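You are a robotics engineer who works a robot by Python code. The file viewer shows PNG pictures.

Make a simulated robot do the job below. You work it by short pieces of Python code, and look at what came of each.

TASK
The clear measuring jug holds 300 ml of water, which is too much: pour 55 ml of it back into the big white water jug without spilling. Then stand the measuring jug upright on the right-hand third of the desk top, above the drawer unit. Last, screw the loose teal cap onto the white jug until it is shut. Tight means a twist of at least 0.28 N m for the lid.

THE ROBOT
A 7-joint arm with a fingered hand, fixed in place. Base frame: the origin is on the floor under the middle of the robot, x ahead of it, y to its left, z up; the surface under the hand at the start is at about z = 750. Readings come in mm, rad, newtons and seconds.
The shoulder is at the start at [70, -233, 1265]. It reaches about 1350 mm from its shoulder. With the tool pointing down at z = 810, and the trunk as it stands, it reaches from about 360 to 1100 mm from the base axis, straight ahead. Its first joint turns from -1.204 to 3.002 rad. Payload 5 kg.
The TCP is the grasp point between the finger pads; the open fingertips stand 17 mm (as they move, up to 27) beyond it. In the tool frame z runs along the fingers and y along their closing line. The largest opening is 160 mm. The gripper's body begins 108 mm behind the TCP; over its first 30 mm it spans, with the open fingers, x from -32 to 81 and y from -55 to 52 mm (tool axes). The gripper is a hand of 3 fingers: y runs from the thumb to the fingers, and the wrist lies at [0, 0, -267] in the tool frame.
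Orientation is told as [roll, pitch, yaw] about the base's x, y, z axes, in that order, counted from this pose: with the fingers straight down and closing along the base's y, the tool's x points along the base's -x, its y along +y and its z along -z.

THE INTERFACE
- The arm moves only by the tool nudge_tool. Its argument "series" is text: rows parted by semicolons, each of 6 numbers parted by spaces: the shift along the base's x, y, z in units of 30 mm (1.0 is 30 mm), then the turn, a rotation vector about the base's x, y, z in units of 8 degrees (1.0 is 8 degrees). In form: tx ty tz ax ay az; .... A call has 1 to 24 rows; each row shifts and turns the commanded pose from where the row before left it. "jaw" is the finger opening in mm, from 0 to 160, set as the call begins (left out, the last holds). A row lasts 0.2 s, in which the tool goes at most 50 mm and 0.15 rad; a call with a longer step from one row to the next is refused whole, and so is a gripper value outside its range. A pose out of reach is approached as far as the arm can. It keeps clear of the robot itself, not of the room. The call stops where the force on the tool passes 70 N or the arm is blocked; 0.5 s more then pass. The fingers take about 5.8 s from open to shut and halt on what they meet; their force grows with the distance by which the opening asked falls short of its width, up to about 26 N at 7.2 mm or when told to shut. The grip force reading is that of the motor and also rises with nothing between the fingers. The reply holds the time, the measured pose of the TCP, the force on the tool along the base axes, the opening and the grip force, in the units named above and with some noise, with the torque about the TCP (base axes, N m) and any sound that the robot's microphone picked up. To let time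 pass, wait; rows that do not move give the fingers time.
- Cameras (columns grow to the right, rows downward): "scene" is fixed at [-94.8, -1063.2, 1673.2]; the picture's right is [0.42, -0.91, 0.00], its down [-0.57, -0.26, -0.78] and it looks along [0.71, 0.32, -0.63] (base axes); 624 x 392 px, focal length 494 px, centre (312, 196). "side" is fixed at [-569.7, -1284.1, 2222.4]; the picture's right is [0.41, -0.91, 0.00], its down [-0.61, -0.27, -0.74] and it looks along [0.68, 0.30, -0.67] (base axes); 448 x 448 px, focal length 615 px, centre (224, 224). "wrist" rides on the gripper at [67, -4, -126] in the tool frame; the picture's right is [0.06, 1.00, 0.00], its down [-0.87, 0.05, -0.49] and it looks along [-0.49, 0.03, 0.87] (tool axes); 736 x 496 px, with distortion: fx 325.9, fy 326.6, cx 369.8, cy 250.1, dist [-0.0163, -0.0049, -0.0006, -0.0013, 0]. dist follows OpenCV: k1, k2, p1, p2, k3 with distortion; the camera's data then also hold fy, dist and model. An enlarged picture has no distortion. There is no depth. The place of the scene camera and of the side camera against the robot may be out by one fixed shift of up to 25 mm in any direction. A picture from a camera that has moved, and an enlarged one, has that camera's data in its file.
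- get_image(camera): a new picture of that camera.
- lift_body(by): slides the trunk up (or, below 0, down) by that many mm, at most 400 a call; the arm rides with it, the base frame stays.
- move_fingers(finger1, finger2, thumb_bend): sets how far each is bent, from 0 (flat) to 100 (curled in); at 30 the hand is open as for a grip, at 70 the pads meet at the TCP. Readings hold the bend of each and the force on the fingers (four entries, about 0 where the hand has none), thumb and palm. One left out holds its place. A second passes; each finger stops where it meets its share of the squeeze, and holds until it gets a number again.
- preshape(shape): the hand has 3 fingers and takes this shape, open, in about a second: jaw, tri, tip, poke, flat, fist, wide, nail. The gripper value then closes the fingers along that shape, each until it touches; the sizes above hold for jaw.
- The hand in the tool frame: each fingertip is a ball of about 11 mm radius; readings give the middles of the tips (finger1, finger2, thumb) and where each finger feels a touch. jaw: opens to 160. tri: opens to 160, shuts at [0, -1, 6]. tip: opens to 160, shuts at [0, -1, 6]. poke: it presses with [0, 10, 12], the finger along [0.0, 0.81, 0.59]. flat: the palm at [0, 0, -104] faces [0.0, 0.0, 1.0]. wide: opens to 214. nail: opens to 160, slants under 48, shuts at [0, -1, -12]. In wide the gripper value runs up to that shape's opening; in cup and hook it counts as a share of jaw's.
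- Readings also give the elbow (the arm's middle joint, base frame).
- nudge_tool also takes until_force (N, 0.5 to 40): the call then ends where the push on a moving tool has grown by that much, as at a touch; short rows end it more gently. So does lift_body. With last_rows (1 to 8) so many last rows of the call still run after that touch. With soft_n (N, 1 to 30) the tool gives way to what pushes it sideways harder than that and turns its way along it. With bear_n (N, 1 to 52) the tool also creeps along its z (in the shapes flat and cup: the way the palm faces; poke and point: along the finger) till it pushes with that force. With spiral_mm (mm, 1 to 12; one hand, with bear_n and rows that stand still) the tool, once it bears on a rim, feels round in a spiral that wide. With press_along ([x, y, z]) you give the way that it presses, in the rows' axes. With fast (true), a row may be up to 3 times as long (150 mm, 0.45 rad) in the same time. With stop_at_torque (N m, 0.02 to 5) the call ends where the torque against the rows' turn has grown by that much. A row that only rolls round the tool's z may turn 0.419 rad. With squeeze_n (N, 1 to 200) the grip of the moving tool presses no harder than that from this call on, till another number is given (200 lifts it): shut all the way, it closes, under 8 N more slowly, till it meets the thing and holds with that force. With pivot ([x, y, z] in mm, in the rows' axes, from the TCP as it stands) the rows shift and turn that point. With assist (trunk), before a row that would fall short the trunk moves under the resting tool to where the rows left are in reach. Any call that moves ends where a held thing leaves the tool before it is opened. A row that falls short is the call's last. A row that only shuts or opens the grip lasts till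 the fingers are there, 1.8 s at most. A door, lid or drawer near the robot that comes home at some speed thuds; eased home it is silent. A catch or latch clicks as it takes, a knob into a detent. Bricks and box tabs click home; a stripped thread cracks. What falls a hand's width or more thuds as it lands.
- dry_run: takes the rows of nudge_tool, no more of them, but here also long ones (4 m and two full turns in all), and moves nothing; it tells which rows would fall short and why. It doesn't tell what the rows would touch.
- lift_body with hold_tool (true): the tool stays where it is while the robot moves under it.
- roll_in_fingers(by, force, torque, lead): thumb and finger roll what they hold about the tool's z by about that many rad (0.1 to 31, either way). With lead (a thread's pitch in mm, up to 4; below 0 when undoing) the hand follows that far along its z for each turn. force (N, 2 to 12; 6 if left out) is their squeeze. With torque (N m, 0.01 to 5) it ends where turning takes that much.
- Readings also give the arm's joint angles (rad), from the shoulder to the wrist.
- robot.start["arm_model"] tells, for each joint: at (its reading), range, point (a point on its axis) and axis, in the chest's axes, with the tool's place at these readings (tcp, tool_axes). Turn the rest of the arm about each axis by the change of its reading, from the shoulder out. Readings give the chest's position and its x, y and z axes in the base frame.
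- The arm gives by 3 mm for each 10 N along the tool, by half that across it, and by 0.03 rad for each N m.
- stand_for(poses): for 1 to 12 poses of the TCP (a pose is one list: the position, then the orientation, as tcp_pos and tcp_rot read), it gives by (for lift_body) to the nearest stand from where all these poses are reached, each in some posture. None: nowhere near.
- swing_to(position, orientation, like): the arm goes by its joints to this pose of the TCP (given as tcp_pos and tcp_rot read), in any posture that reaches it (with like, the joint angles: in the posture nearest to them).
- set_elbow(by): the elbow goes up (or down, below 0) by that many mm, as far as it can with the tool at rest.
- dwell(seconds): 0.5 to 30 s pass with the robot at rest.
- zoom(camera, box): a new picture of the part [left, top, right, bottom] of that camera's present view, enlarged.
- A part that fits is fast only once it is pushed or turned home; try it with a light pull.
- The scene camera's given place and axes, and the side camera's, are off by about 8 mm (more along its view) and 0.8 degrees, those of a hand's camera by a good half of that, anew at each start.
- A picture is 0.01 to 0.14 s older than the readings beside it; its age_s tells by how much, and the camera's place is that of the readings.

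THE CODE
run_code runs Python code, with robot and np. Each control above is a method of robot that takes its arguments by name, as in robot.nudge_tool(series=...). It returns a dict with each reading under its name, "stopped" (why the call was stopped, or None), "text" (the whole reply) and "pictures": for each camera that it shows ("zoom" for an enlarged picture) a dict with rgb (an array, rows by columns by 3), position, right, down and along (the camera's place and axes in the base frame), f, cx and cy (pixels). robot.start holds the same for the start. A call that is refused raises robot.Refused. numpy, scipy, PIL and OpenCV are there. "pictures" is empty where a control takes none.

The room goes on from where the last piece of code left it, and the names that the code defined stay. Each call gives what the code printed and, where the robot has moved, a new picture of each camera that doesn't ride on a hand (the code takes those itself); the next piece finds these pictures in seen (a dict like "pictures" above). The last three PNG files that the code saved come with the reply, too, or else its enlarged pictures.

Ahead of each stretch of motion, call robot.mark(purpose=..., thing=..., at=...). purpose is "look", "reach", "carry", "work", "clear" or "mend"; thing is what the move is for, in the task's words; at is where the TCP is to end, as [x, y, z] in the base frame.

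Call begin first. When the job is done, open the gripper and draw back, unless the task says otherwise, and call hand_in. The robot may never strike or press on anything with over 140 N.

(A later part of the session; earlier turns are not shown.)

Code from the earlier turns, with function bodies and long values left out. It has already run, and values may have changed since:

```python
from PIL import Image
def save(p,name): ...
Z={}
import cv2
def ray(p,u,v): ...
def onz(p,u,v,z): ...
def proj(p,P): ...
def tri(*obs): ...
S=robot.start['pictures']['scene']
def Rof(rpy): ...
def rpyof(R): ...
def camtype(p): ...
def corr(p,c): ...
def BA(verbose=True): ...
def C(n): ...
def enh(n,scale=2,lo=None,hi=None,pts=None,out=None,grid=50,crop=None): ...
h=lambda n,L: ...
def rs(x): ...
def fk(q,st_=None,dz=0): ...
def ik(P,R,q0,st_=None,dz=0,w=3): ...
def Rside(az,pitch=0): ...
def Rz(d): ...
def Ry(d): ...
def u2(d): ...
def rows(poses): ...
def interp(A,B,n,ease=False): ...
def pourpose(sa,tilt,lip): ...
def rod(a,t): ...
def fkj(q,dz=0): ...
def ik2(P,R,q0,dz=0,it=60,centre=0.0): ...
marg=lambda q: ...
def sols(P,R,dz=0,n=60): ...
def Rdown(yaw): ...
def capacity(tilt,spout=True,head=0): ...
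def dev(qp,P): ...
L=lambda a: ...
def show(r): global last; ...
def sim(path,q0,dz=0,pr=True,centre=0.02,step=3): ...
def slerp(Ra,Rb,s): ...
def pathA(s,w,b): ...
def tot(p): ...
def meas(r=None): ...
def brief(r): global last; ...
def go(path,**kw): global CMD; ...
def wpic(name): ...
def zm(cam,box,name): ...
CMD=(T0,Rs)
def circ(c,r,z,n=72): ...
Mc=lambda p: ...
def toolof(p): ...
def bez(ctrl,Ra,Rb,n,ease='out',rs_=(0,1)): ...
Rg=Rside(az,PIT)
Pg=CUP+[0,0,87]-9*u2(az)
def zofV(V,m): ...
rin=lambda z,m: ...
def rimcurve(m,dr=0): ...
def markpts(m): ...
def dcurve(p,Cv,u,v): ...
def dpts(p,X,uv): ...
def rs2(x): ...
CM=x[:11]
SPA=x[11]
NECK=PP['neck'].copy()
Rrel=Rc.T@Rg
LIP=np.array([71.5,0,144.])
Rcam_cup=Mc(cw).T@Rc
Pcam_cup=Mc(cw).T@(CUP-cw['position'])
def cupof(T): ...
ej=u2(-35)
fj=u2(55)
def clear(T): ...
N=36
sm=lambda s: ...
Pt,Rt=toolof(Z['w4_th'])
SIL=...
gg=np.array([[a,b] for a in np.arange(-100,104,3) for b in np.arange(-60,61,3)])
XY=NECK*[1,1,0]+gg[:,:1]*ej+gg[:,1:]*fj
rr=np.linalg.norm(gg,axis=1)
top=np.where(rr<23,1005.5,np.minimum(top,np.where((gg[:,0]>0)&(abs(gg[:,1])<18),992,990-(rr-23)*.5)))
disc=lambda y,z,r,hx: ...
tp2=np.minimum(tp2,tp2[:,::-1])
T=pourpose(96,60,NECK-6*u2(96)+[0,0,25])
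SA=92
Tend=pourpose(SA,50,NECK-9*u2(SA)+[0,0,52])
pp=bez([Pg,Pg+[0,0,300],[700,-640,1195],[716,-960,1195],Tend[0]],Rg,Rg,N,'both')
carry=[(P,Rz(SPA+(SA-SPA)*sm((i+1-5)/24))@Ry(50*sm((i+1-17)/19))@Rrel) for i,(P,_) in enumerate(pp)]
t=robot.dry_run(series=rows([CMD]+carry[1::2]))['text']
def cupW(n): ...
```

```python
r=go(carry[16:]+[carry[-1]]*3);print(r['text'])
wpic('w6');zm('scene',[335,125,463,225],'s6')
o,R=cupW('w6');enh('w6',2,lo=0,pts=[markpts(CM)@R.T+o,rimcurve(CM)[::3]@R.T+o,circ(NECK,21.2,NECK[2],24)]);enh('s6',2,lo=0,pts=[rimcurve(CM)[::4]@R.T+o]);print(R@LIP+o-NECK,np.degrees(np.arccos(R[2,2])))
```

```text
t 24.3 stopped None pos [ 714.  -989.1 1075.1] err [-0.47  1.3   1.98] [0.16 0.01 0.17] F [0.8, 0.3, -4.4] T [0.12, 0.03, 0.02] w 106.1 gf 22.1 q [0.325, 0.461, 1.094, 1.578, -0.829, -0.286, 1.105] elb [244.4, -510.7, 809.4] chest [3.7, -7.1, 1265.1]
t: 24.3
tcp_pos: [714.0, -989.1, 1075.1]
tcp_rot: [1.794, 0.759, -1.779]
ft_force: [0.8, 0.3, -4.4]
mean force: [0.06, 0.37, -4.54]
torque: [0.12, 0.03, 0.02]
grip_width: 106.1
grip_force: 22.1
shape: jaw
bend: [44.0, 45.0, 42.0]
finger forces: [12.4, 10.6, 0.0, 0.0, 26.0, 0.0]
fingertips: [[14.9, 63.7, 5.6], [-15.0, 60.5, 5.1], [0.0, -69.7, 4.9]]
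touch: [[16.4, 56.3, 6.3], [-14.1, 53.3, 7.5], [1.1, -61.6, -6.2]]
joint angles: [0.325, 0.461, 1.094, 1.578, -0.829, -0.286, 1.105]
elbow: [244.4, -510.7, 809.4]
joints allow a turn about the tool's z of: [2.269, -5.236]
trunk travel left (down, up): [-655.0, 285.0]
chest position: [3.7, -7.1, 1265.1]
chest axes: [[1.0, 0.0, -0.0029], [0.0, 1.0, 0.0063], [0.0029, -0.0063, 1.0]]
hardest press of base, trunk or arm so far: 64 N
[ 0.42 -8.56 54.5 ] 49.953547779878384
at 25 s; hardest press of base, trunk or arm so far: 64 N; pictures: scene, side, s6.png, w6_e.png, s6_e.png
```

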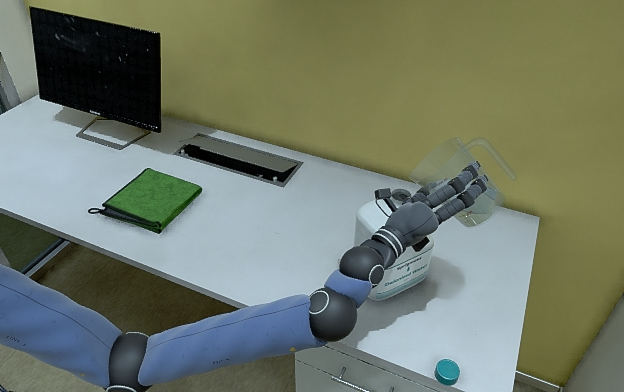

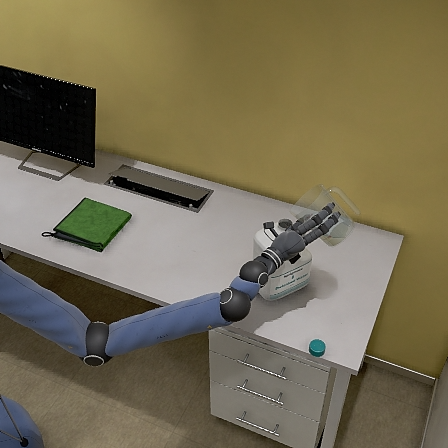

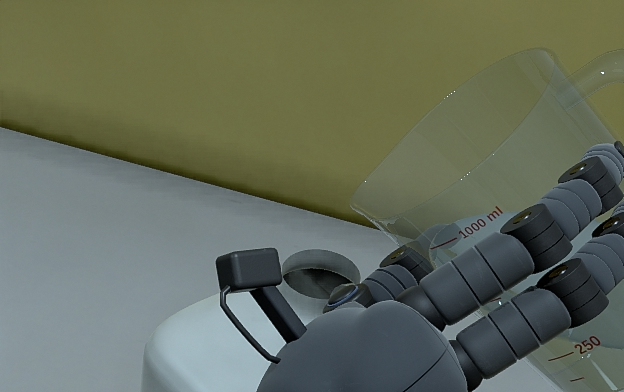

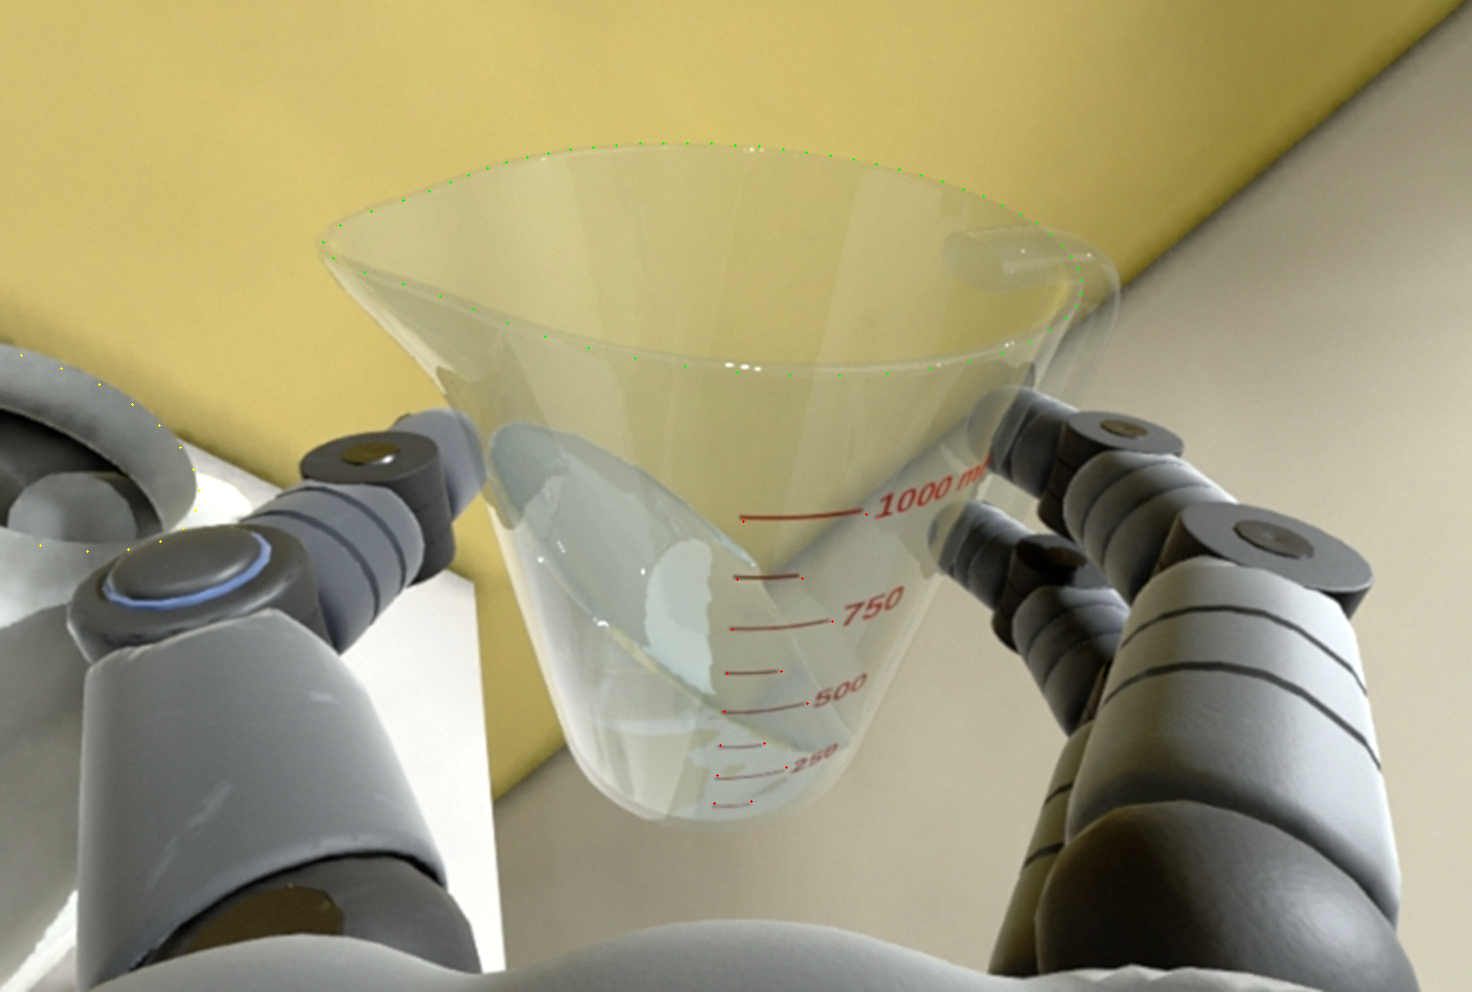

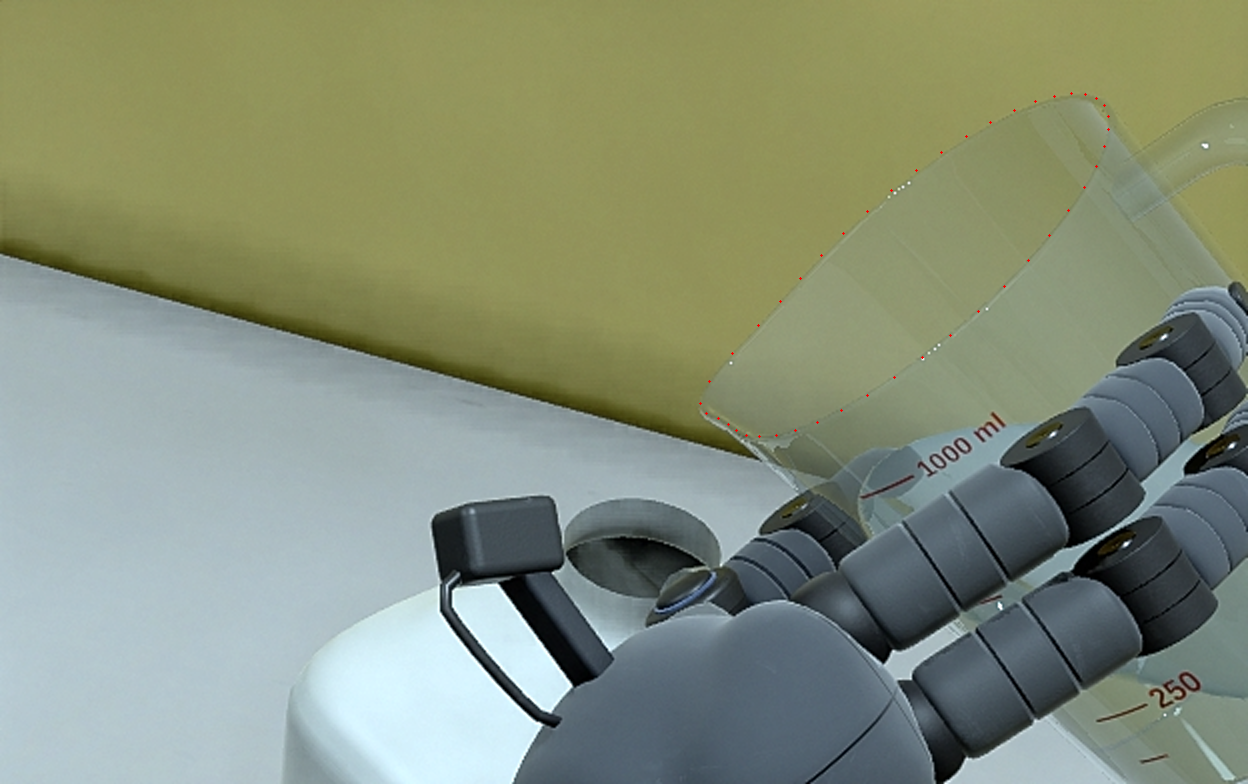

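```python
robot.mark(purpose='work',thing='clear measuring jug',at=L(pourpose(SA,62,NECK-9*u2(SA)+[0,0,38])[0]))
r=robot.dwell(seconds=12);print(r['text']);F0=r['mean force'];last=r
def vol(up,lev,m=None):
    m=CM;dzz=.25;zz=np.arange(m[2]+dzz/2,m[5],dzz);r=rin(zz,m);s=np.hypot(up[0],up[1])+1e-9
    x0=np.clip((zz*up[2]-lev)/s/r,-1,1);return (r*r*(np.arccos(x0)-x0*np.sqrt(1-x0*x0))).sum()*dzz/1000
from scipy.optimize import brentq
levof=lambda up,V:brentq(lambda l:vol(up,l)-V,-80,200)
def wcurve(up,lev,n=181,zmax=150):
    a=np.linspace(-np.pi,np.pi,n);e=up[0]*np.cos(a)+up[1]*np.sin(a);r00=CM[0]-CM[1]*CM[2]
    z=(lev-e*r00)/(up[2]+e*CM[1]);r=rin(z,CM);X=np.stack([r*np.cos(a),r*np.sin(a),z],1);return X[(z>CM[2])&(z<zmax)]
for t in range(54,70):
    up=np.array([-np.sin(np.radians(t)),0,np.cos(np.radians(t))]);print(t,round(vol(up,up@[70,0,144.5])),round(vol(up,up@[57.5,0,144.5])),[clear(pourpose(SA,t,NECK-9*u2(SA)+[0,0,hh]))[1] for hh in(30,35,40,45)])
zm('wrist',[150,150,510,420],'w6_c');zm('wrist',[0,150,220,330],'w6_n')
o,R=cupW('w6_c');up=R[2]
enh('w6_c',2,lo=60,pts=[wcurve(up,levof(up,V),91)@R.T+o for V in(300,245)]+[markpts(CM)@R.T+o]);enh('w6_n',2,lo=0,pts=[circ(NECK,21.2,NECK[2],48)])
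```

```text
t: 37.0
tcp_pos: [714.1, -988.9, 1075.1]
tcp_rot: [1.794, 0.759, -1.779]
ft_force: [-0.4, 0.1, -4.6]
mean force: [0.03, 0.02, -4.46]
torque: [0.11, 0.04, 0.01]
grip_width: 106.1
grip_force: 22.0
shape: jaw
bend: [44.0, 45.0, 42.0]
finger forces: [12.4, 10.6, 0.0, 0.1, 26.0, 0.0]
fingertips: [[14.9, 63.7, 5.6], [-15.0, 60.5, 5.1], [0.0, -69.7, 4.9]]
touch: [[16.2, 57.1, 6.4], [-13.4, 52.9, 7.8], [0.9, -62.8, -7.5]]
joint angles: [0.325, 0.461, 1.094, 1.578, -0.829, -0.286, 1.105]
elbow: [244.4, -510.7, 809.4]
trunk travel left (down, up): [-655.0, 285.0]
chest position: [3.8, -7.1, 1265.1]
chest axes: [[1.0, 0.0, -0.003], [0.0, 1.0, 0.0063], [0.003, -0.0063, 1.0]]
hardest press of base, trunk or arm so far: 64 N
54 380 520 [2, 5, 8, 8]
55 357 498 [3, 6, 8, 8]
56 334 475 [4, 7, 9, 9]
57 311 452 [4, 7, 9, 9]
58 289 429 [5, 8, 10, 10]
59 268 407 [5, 9, 11, 11]
60 247 385 [6, 10, 11, 11]
61 227 363 [6, 10, 12, 12]
62 208 341 [6, 11, 13, 13]
63 189 321 [7, 11, 13, 13]
64 172 300 [7, 12, 14, 14]
65 154 280 [8, 12, 14, 14]
66 138 261 [8, 12, 15, 15]
67 122 241 [9, 13, 16, 16]
68 107 223 [9, 13, 16, 16]
69 93 205 [10, 14, 17, 17]
at 37 s; hardest press of base, trunk or arm so far: 64 N; pictures: scene, side, w6_n.png, w6_c_e.png, w6_n_e.png
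```

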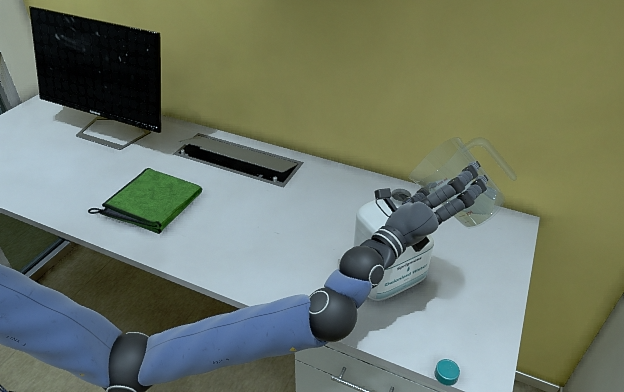

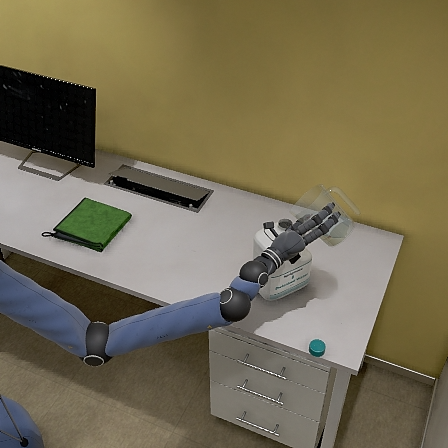

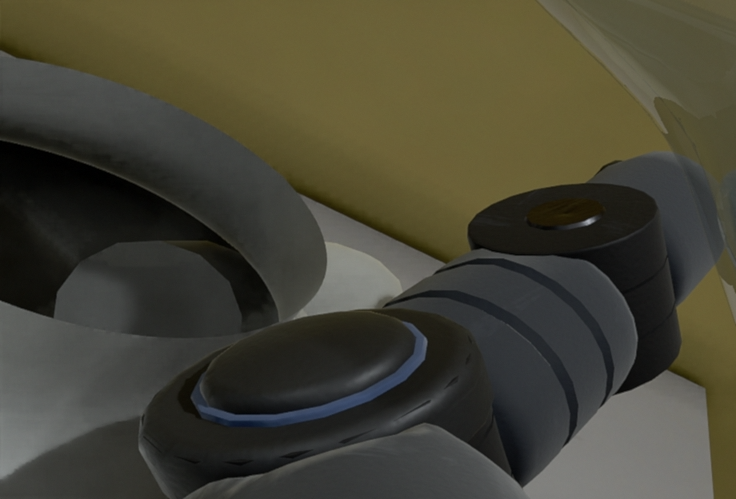

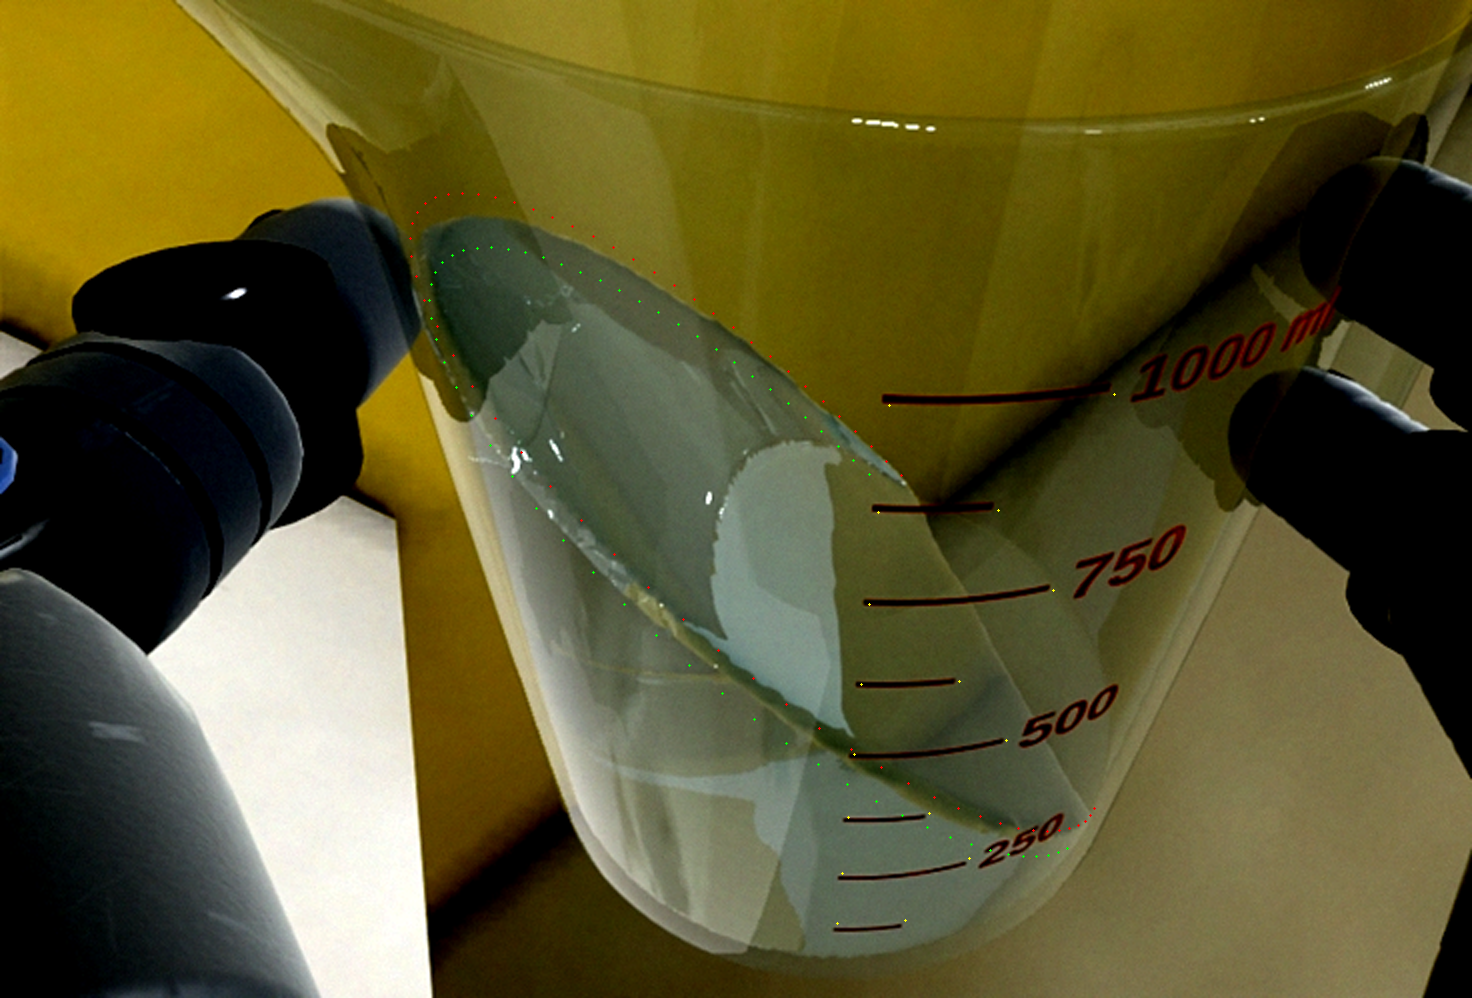

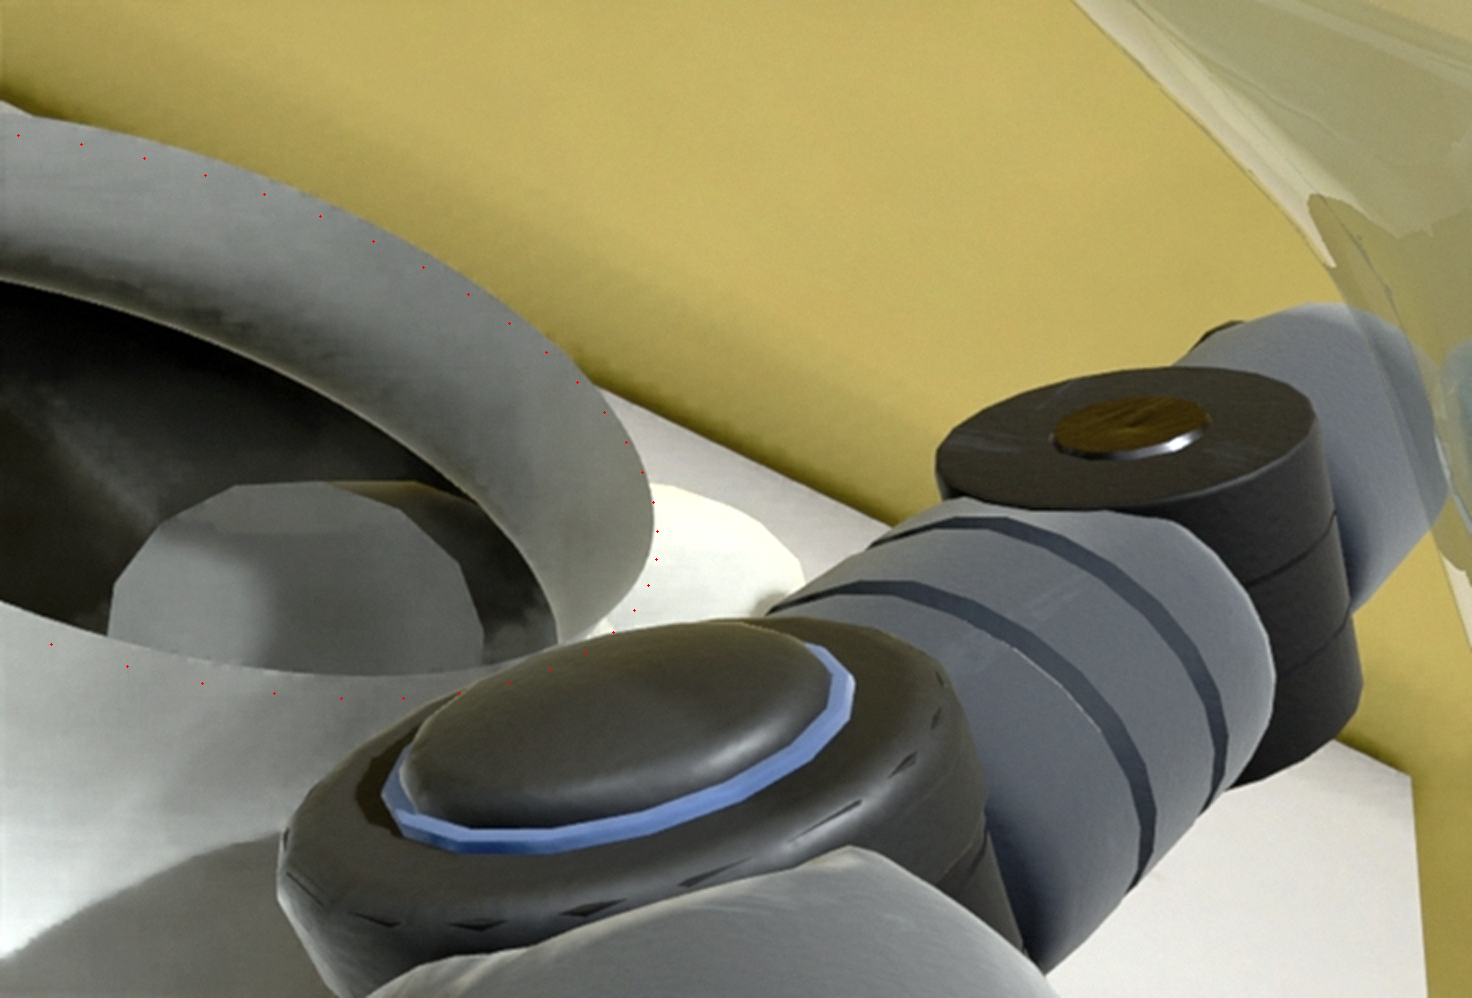

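```python
def PT(t,hh=35.5,b=7): return pourpose(SA,t,NECK-b*u2(SA)+[-.4,0,hh])
p=[PT(50+7*sm(s),52-16.5*sm(s),9-2*sm(s)) for s in np.linspace(0,1,11)[1:]]
print([clear(T) for T in p])
r=go(p+[p[-1]]*3,until_force=4);print(r.get('mean force'),r['finger forces'])
def look(n,Vs=(300,272,245)):
    wpic(n);zm('wrist',[130,90,490,420],n+'_c');zm('scene',[375,150,471,210],n+'_s')
    o,R=cupW(n+'_c');up=R[2];print('lip',R@LIP+o-NECK,'tilt',np.degrees(np.arccos(R[2,2])))
    enh(n+'_c',2,lo=40,pts=[wcurve(up,levof(up,V),91)@R.T+o for V in Vs]+[markpts(CM)@R.T+o])
    save(Z[n],n+'.png');save(Z[n+'_s'],n+'_s.png')
look('w7')
```

```text
[[45, 9], [44, 8], [43, 7], [42, 7], [40, 7], [39, 8], [37, 8], [36, 8], [35, 7], [35, 7]]
t 39.8 stopped None pos [ 713.6 -985.  1068.7] err [-0.31  0.85  1.54] [0.29 0.13 0.05] F [0.1, -1.0, -4.2] T [0.14, 0.02, -0.02] w 106.0 gf 22.3 q [0.297, 0.459, 1.087, 1.562, -0.812, -0.204, 0.99] elb [229.4, -510.3, 801.5] chest [3.7, -7.1, 1265.1]
[-0.31, -0.18, -4.65] [12.4, 10.4, 0.0, 0.0, 26.1, 0.0]
lip [-1.08 -5.97 37.96] tilt 56.883734033563314
at 40 s; hardest press of base, trunk or arm so far: 64 N; pictures: scene, side, w7_c_e.png, w7.png, w7_s.png
```

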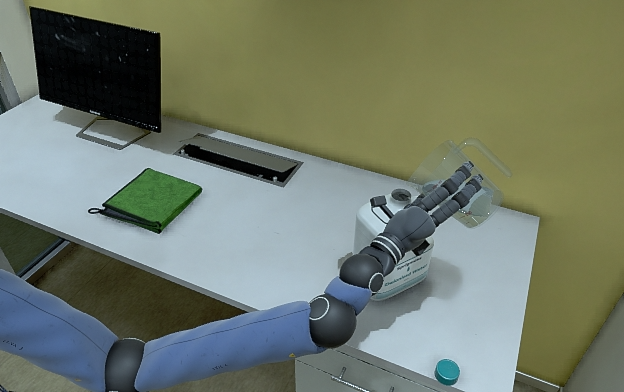

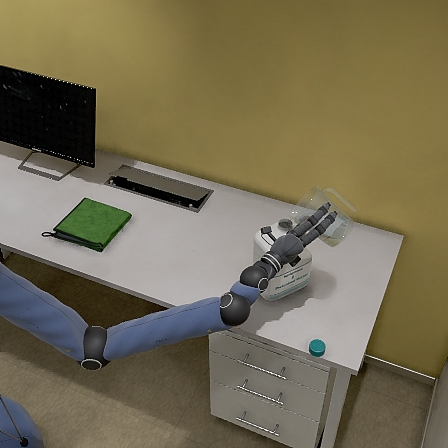

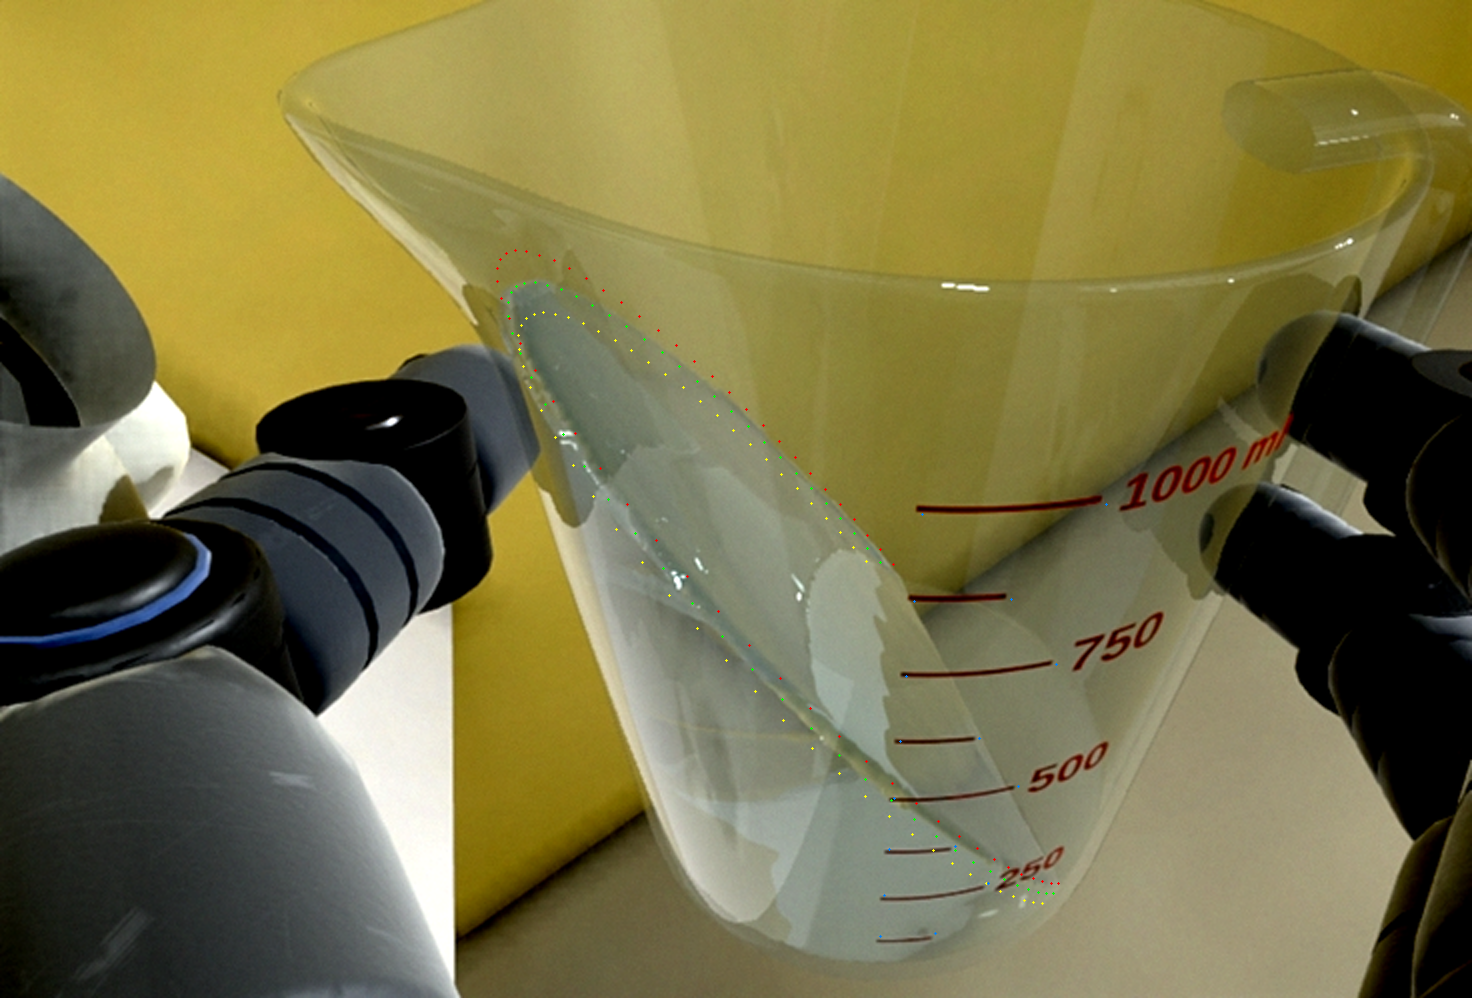

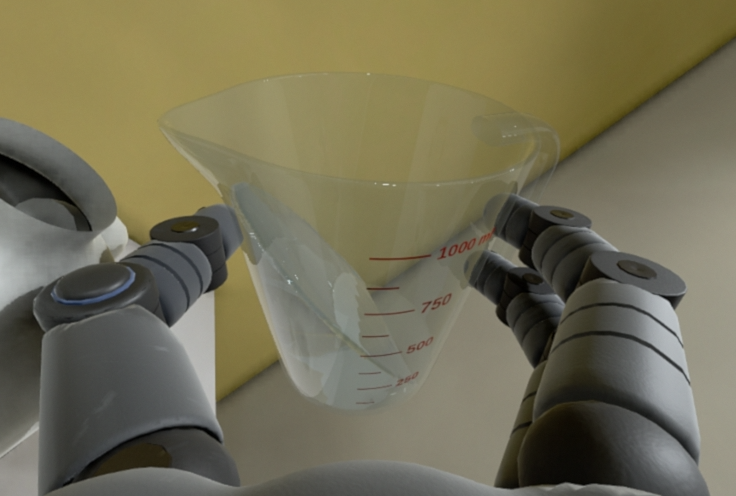

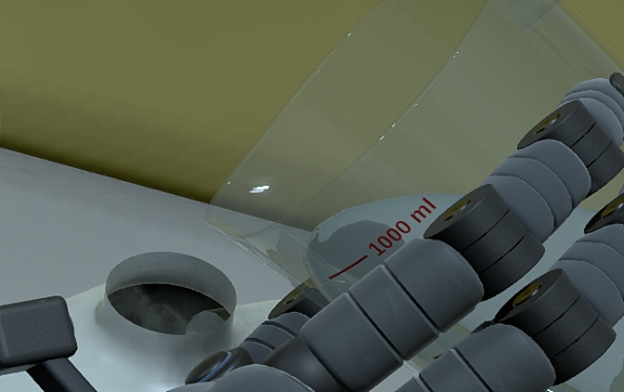

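```python
TILT=57
def tiltto(t,n,hold=0,hh=None,b=None):
    global TILT,HH,BB
    hh=HH if hh is None else hh;b=BB if b is None else b
    p=[PT(TILT+(t-TILT)*s,HH+(hh-HH)*s,BB+(b-BB)*s) for s in np.linspace(0,1,n+1)[1:]]
    r=go(p+[p[-1]]*hold);TILT=t;HH=hh;BB=b;print(r.get('mean force'),r['finger forces'],[l for l in r['text'].split('\n') if ':' not in l or 'sound' in l],clear(p[-1]));return r
HH=35.5;BB=7
tiltto(59.3,8,2,hh=34);look('w8')
```

```text
t 41.9 stopped None pos [ 713.1 -983.6 1069.8] err [-0.77  1.13  0.75] [ 0.34  0.01 -0.05] F [-0.1, -0.2, -3.9] T [0.1, 0.04, 0.02] w 106.0 gf 22.6 q [0.291, 0.463, 1.082, 1.557, -0.806, -0.18, 0.955] elb [225.4, -513.1, 802.3] chest [3.7, -7.1, 1265.1]
[-0.27, -0.28, -3.93] [12.4, 10.6, 0.0, 0.1, 26.3, 0.0] [] [33, 8]
lip [-1.41 -5.4  34.32] tilt 59.125504407289725
at 43 s; hardest press of base, trunk or arm so far: 64 N; pictures: scene, side, w8_c_e.png, w8.png, w8_s.png
```

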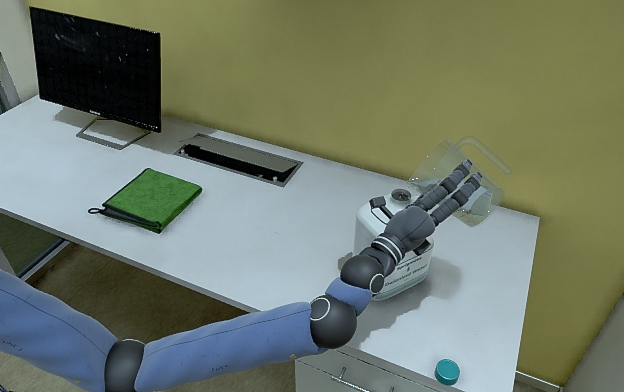

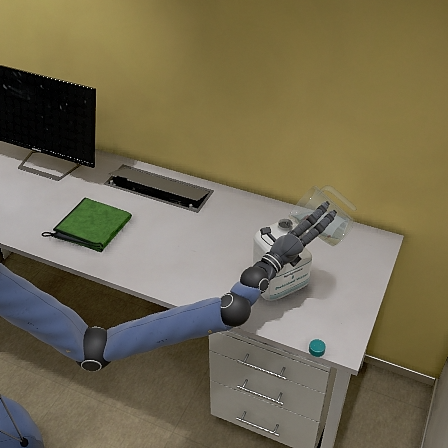

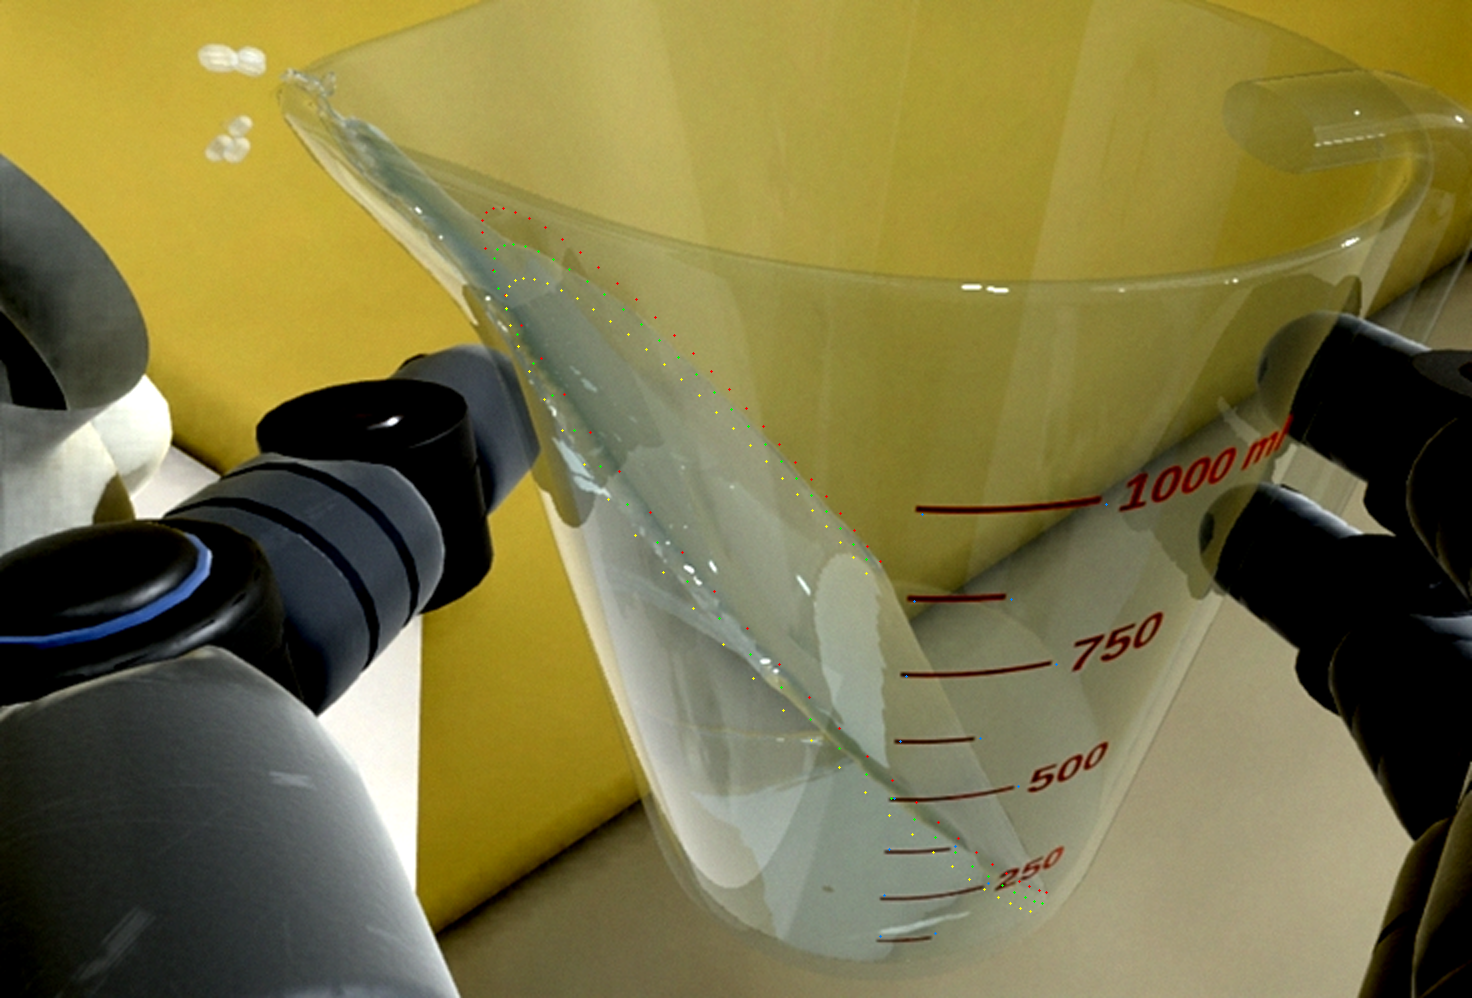

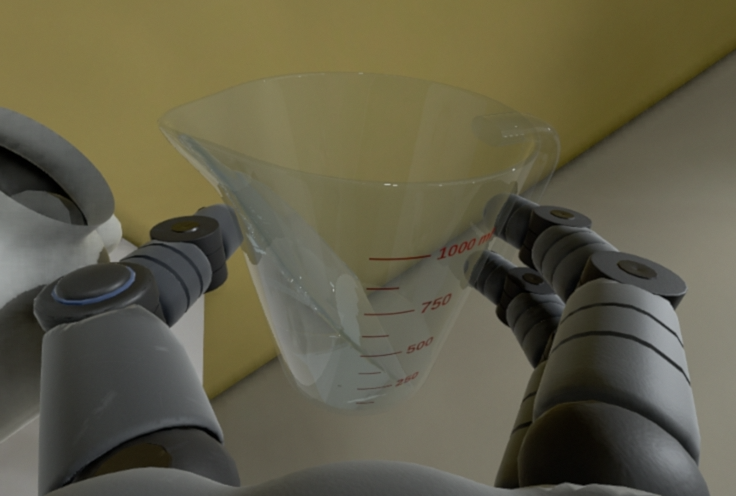

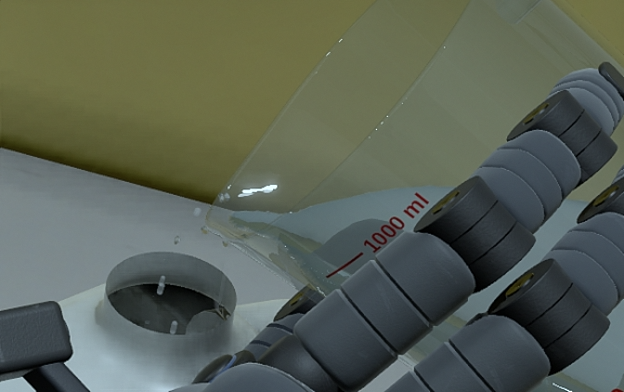

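```python
tiltto(60.0,4,2,b=9)
zm('scene',[380,165,444,205],'s9a')
r=robot.dwell(seconds=3);print(r['t'],r['mean force'],r['torque'])
look('w9');Image.fromarray(np.hstack([Z['s9a']['rgb'],Z['w9_s']['rgb']])).save('w9_s.png')
```

```text
t 46.8 stopped None pos [ 713.  -984.9 1072.1] err [-0.93  1.46  2.03] [0.3  0.17 0.01] F [-0.3, -0.3, -4.7] T [0.13, 0.05, -0.02] w 105.7 gf 21.9 q [0.29, 0.468, 1.08, 1.553, -0.806, -0.175, 0.944] elb [226.2, -513.4, 805.6] chest [3.7, -7.1, 1265.1]
[-0.14, -0.24, -4.69] [12.4, 10.8, 0.1, 0.0, 26.6, 0.0] [] [33, 9]
50.3 [-0.11, -0.01, -4.5] [0.13, 0.07, -0.02]
lip [-0.69 -8.05 35.95] tilt 59.87299276178075
at 51 s; hardest press of base, trunk or arm so far: 64 N; pictures: scene, side, w9_c_e.png, w9.png, w9_s.png
```

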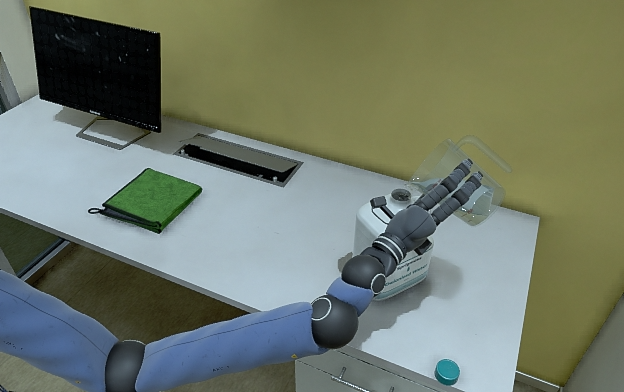

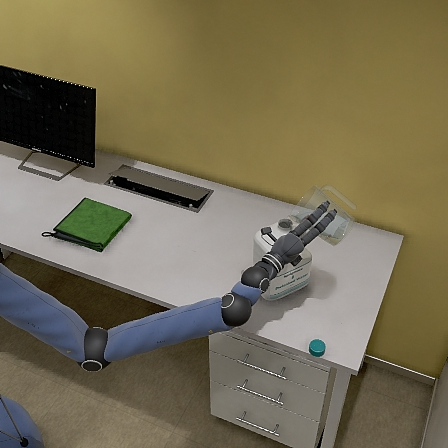

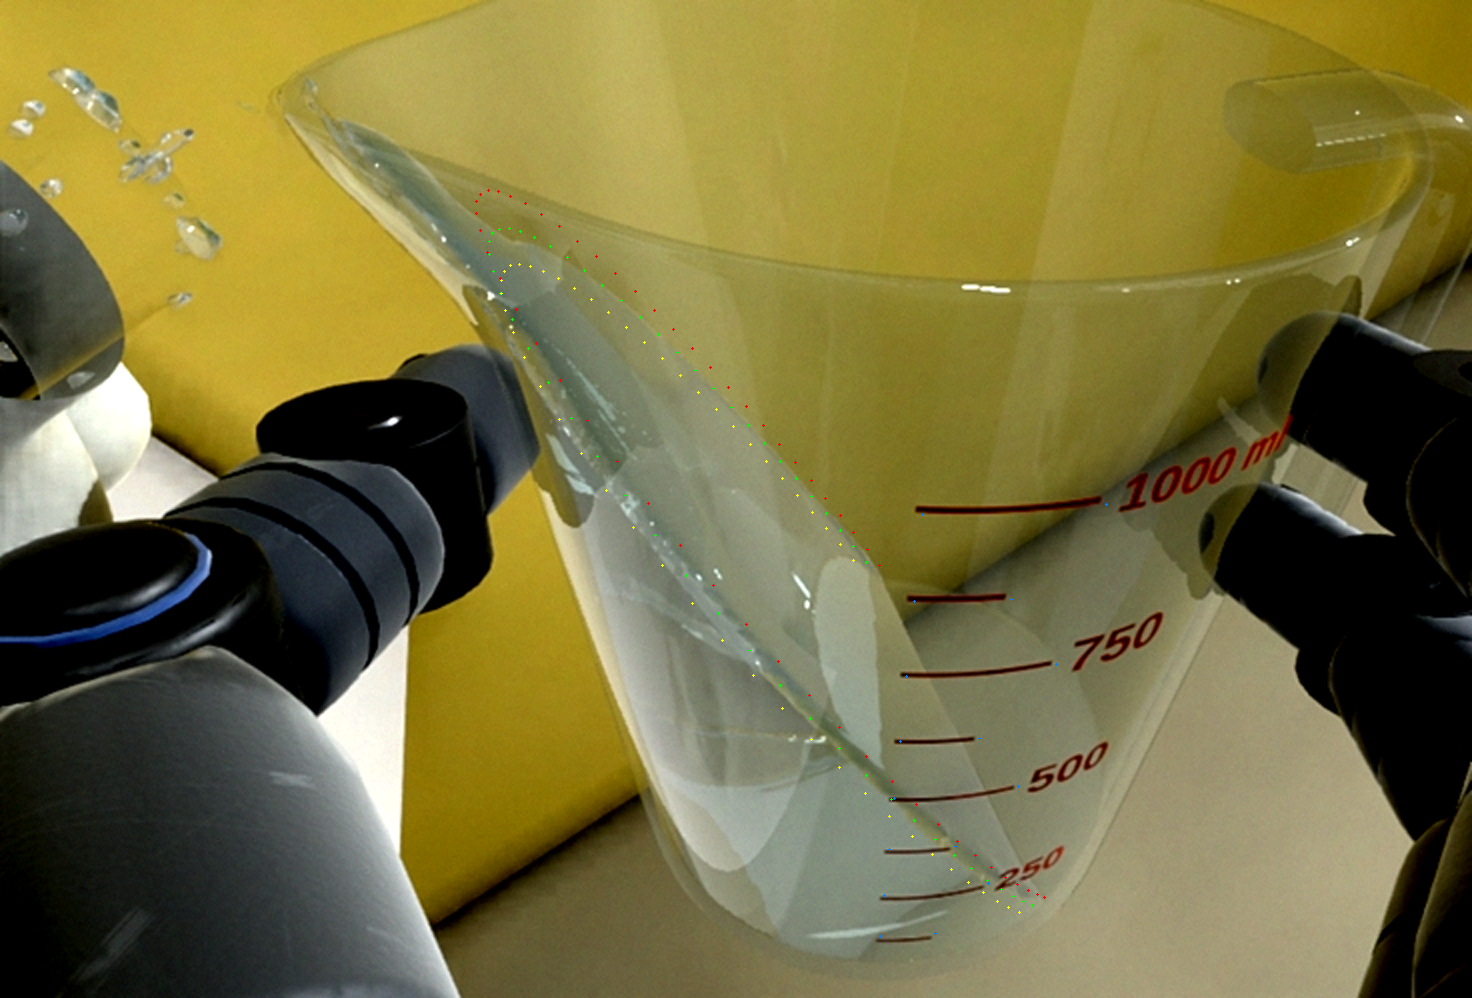

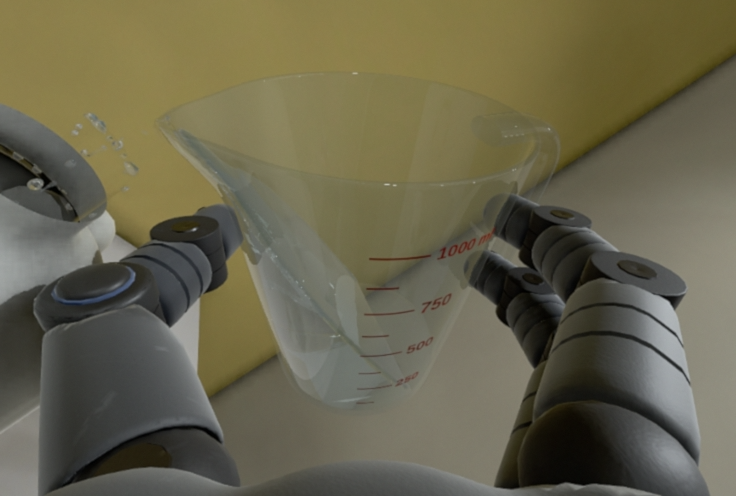

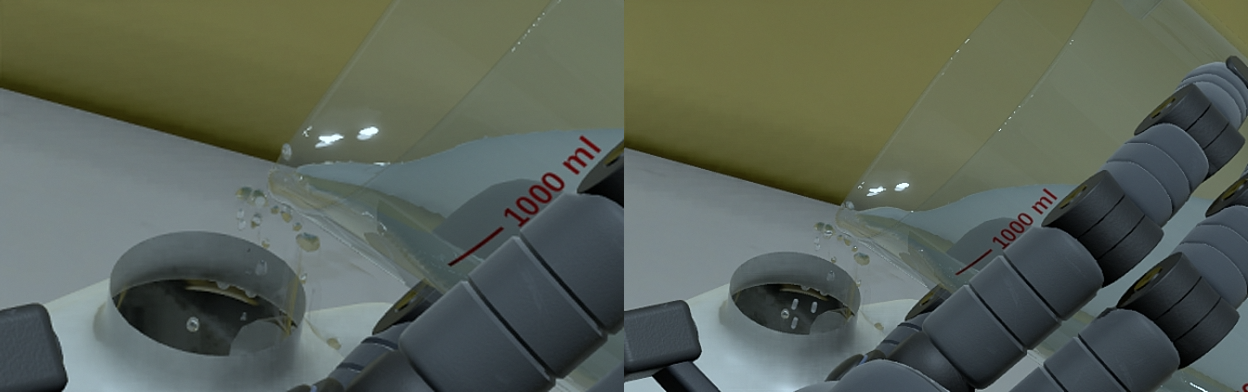

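```python
for a,b in (((198,238),(308,242)),((85,95),(250,197)),((152,165),(282,212)),((180,298),(308,276)),((12,222),(259,267))):
    X,e=tri((C('w9_c'),a[0]/2,a[1]/2),(C('s9a'),*b));print(X-NECK,e)
print(tri((C('w9'),35,185),(C('s9a'),194,324))[0]-NECK, tri((C('w9_c'),40,190),(C('s9a'),333,343)))
for t in (60,61,62,63):print(t,[[clear(PT(t,hh,b))[1] for hh in (30,34)] for b in (9,6,4,2,0)])
```

```text
[ 12.11 -16.9   11.55] [0.5, 0.5]
[21.07 -1.06 12.1 ] [0.7, 0.7]
[18.38 -9.26 12.31] [0.3, 0.3]
[  5.82 -19.38   7.48] [0.4, 0.4]
[19.22 -6.17 -4.72] [0.4, 0.4]
[-15.46  -1.1    3.53] (array([ 740.84, -918.25,  985.99]), [1.5, 1.5])
60 [[6, 9], [5, 8], [4, 7], [3, 5], [2, 5]]
61 [[6, 10], [5, 8], [4, 7], [3, 6], [3, 5]]
62 [[7, 10], [6, 9], [5, 8], [4, 7], [3, 6]]
63 [[7, 10], [6, 10], [6, 9], [5, 8], [4, 6]]
at 51 s; hardest press of base, trunk or arm so far: 64 N; pictures: none, as the robot has not moved
```

```python
def burst(n,k=3):
    for i in range(k):
        Z[n+'w%d'%i]=robot.zoom(camera='wrist',box=[0,80,250,250])['pictures']['zoom']
        Z[n+'s%d'%i]=robot.zoom(camera='scene',box=[380,168,444,208])['pictures']['zoom']
    W=[np.clip(Z[n+'w%d'%i]['rgb']*1.5,0,255).astype(np.uint8) for i in range(k)];Sx=[np.clip(Z[n+'s%d'%i]['rgb']*1.5,0,255).astype(np.uint8) for i in range(k)]
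    cv2.imwrite('bw.png',np.hstack([w[:,:620] for w in W])[...,::-1]);cv2.imwrite('bs.png',np.hstack([s[:,40:560] for s in Sx])[...,::-1])
burst('b1')
```

```text
at 54 s; hardest press of base, trunk or arm so far: 64 N; pictures: bw.png, bs.png
```

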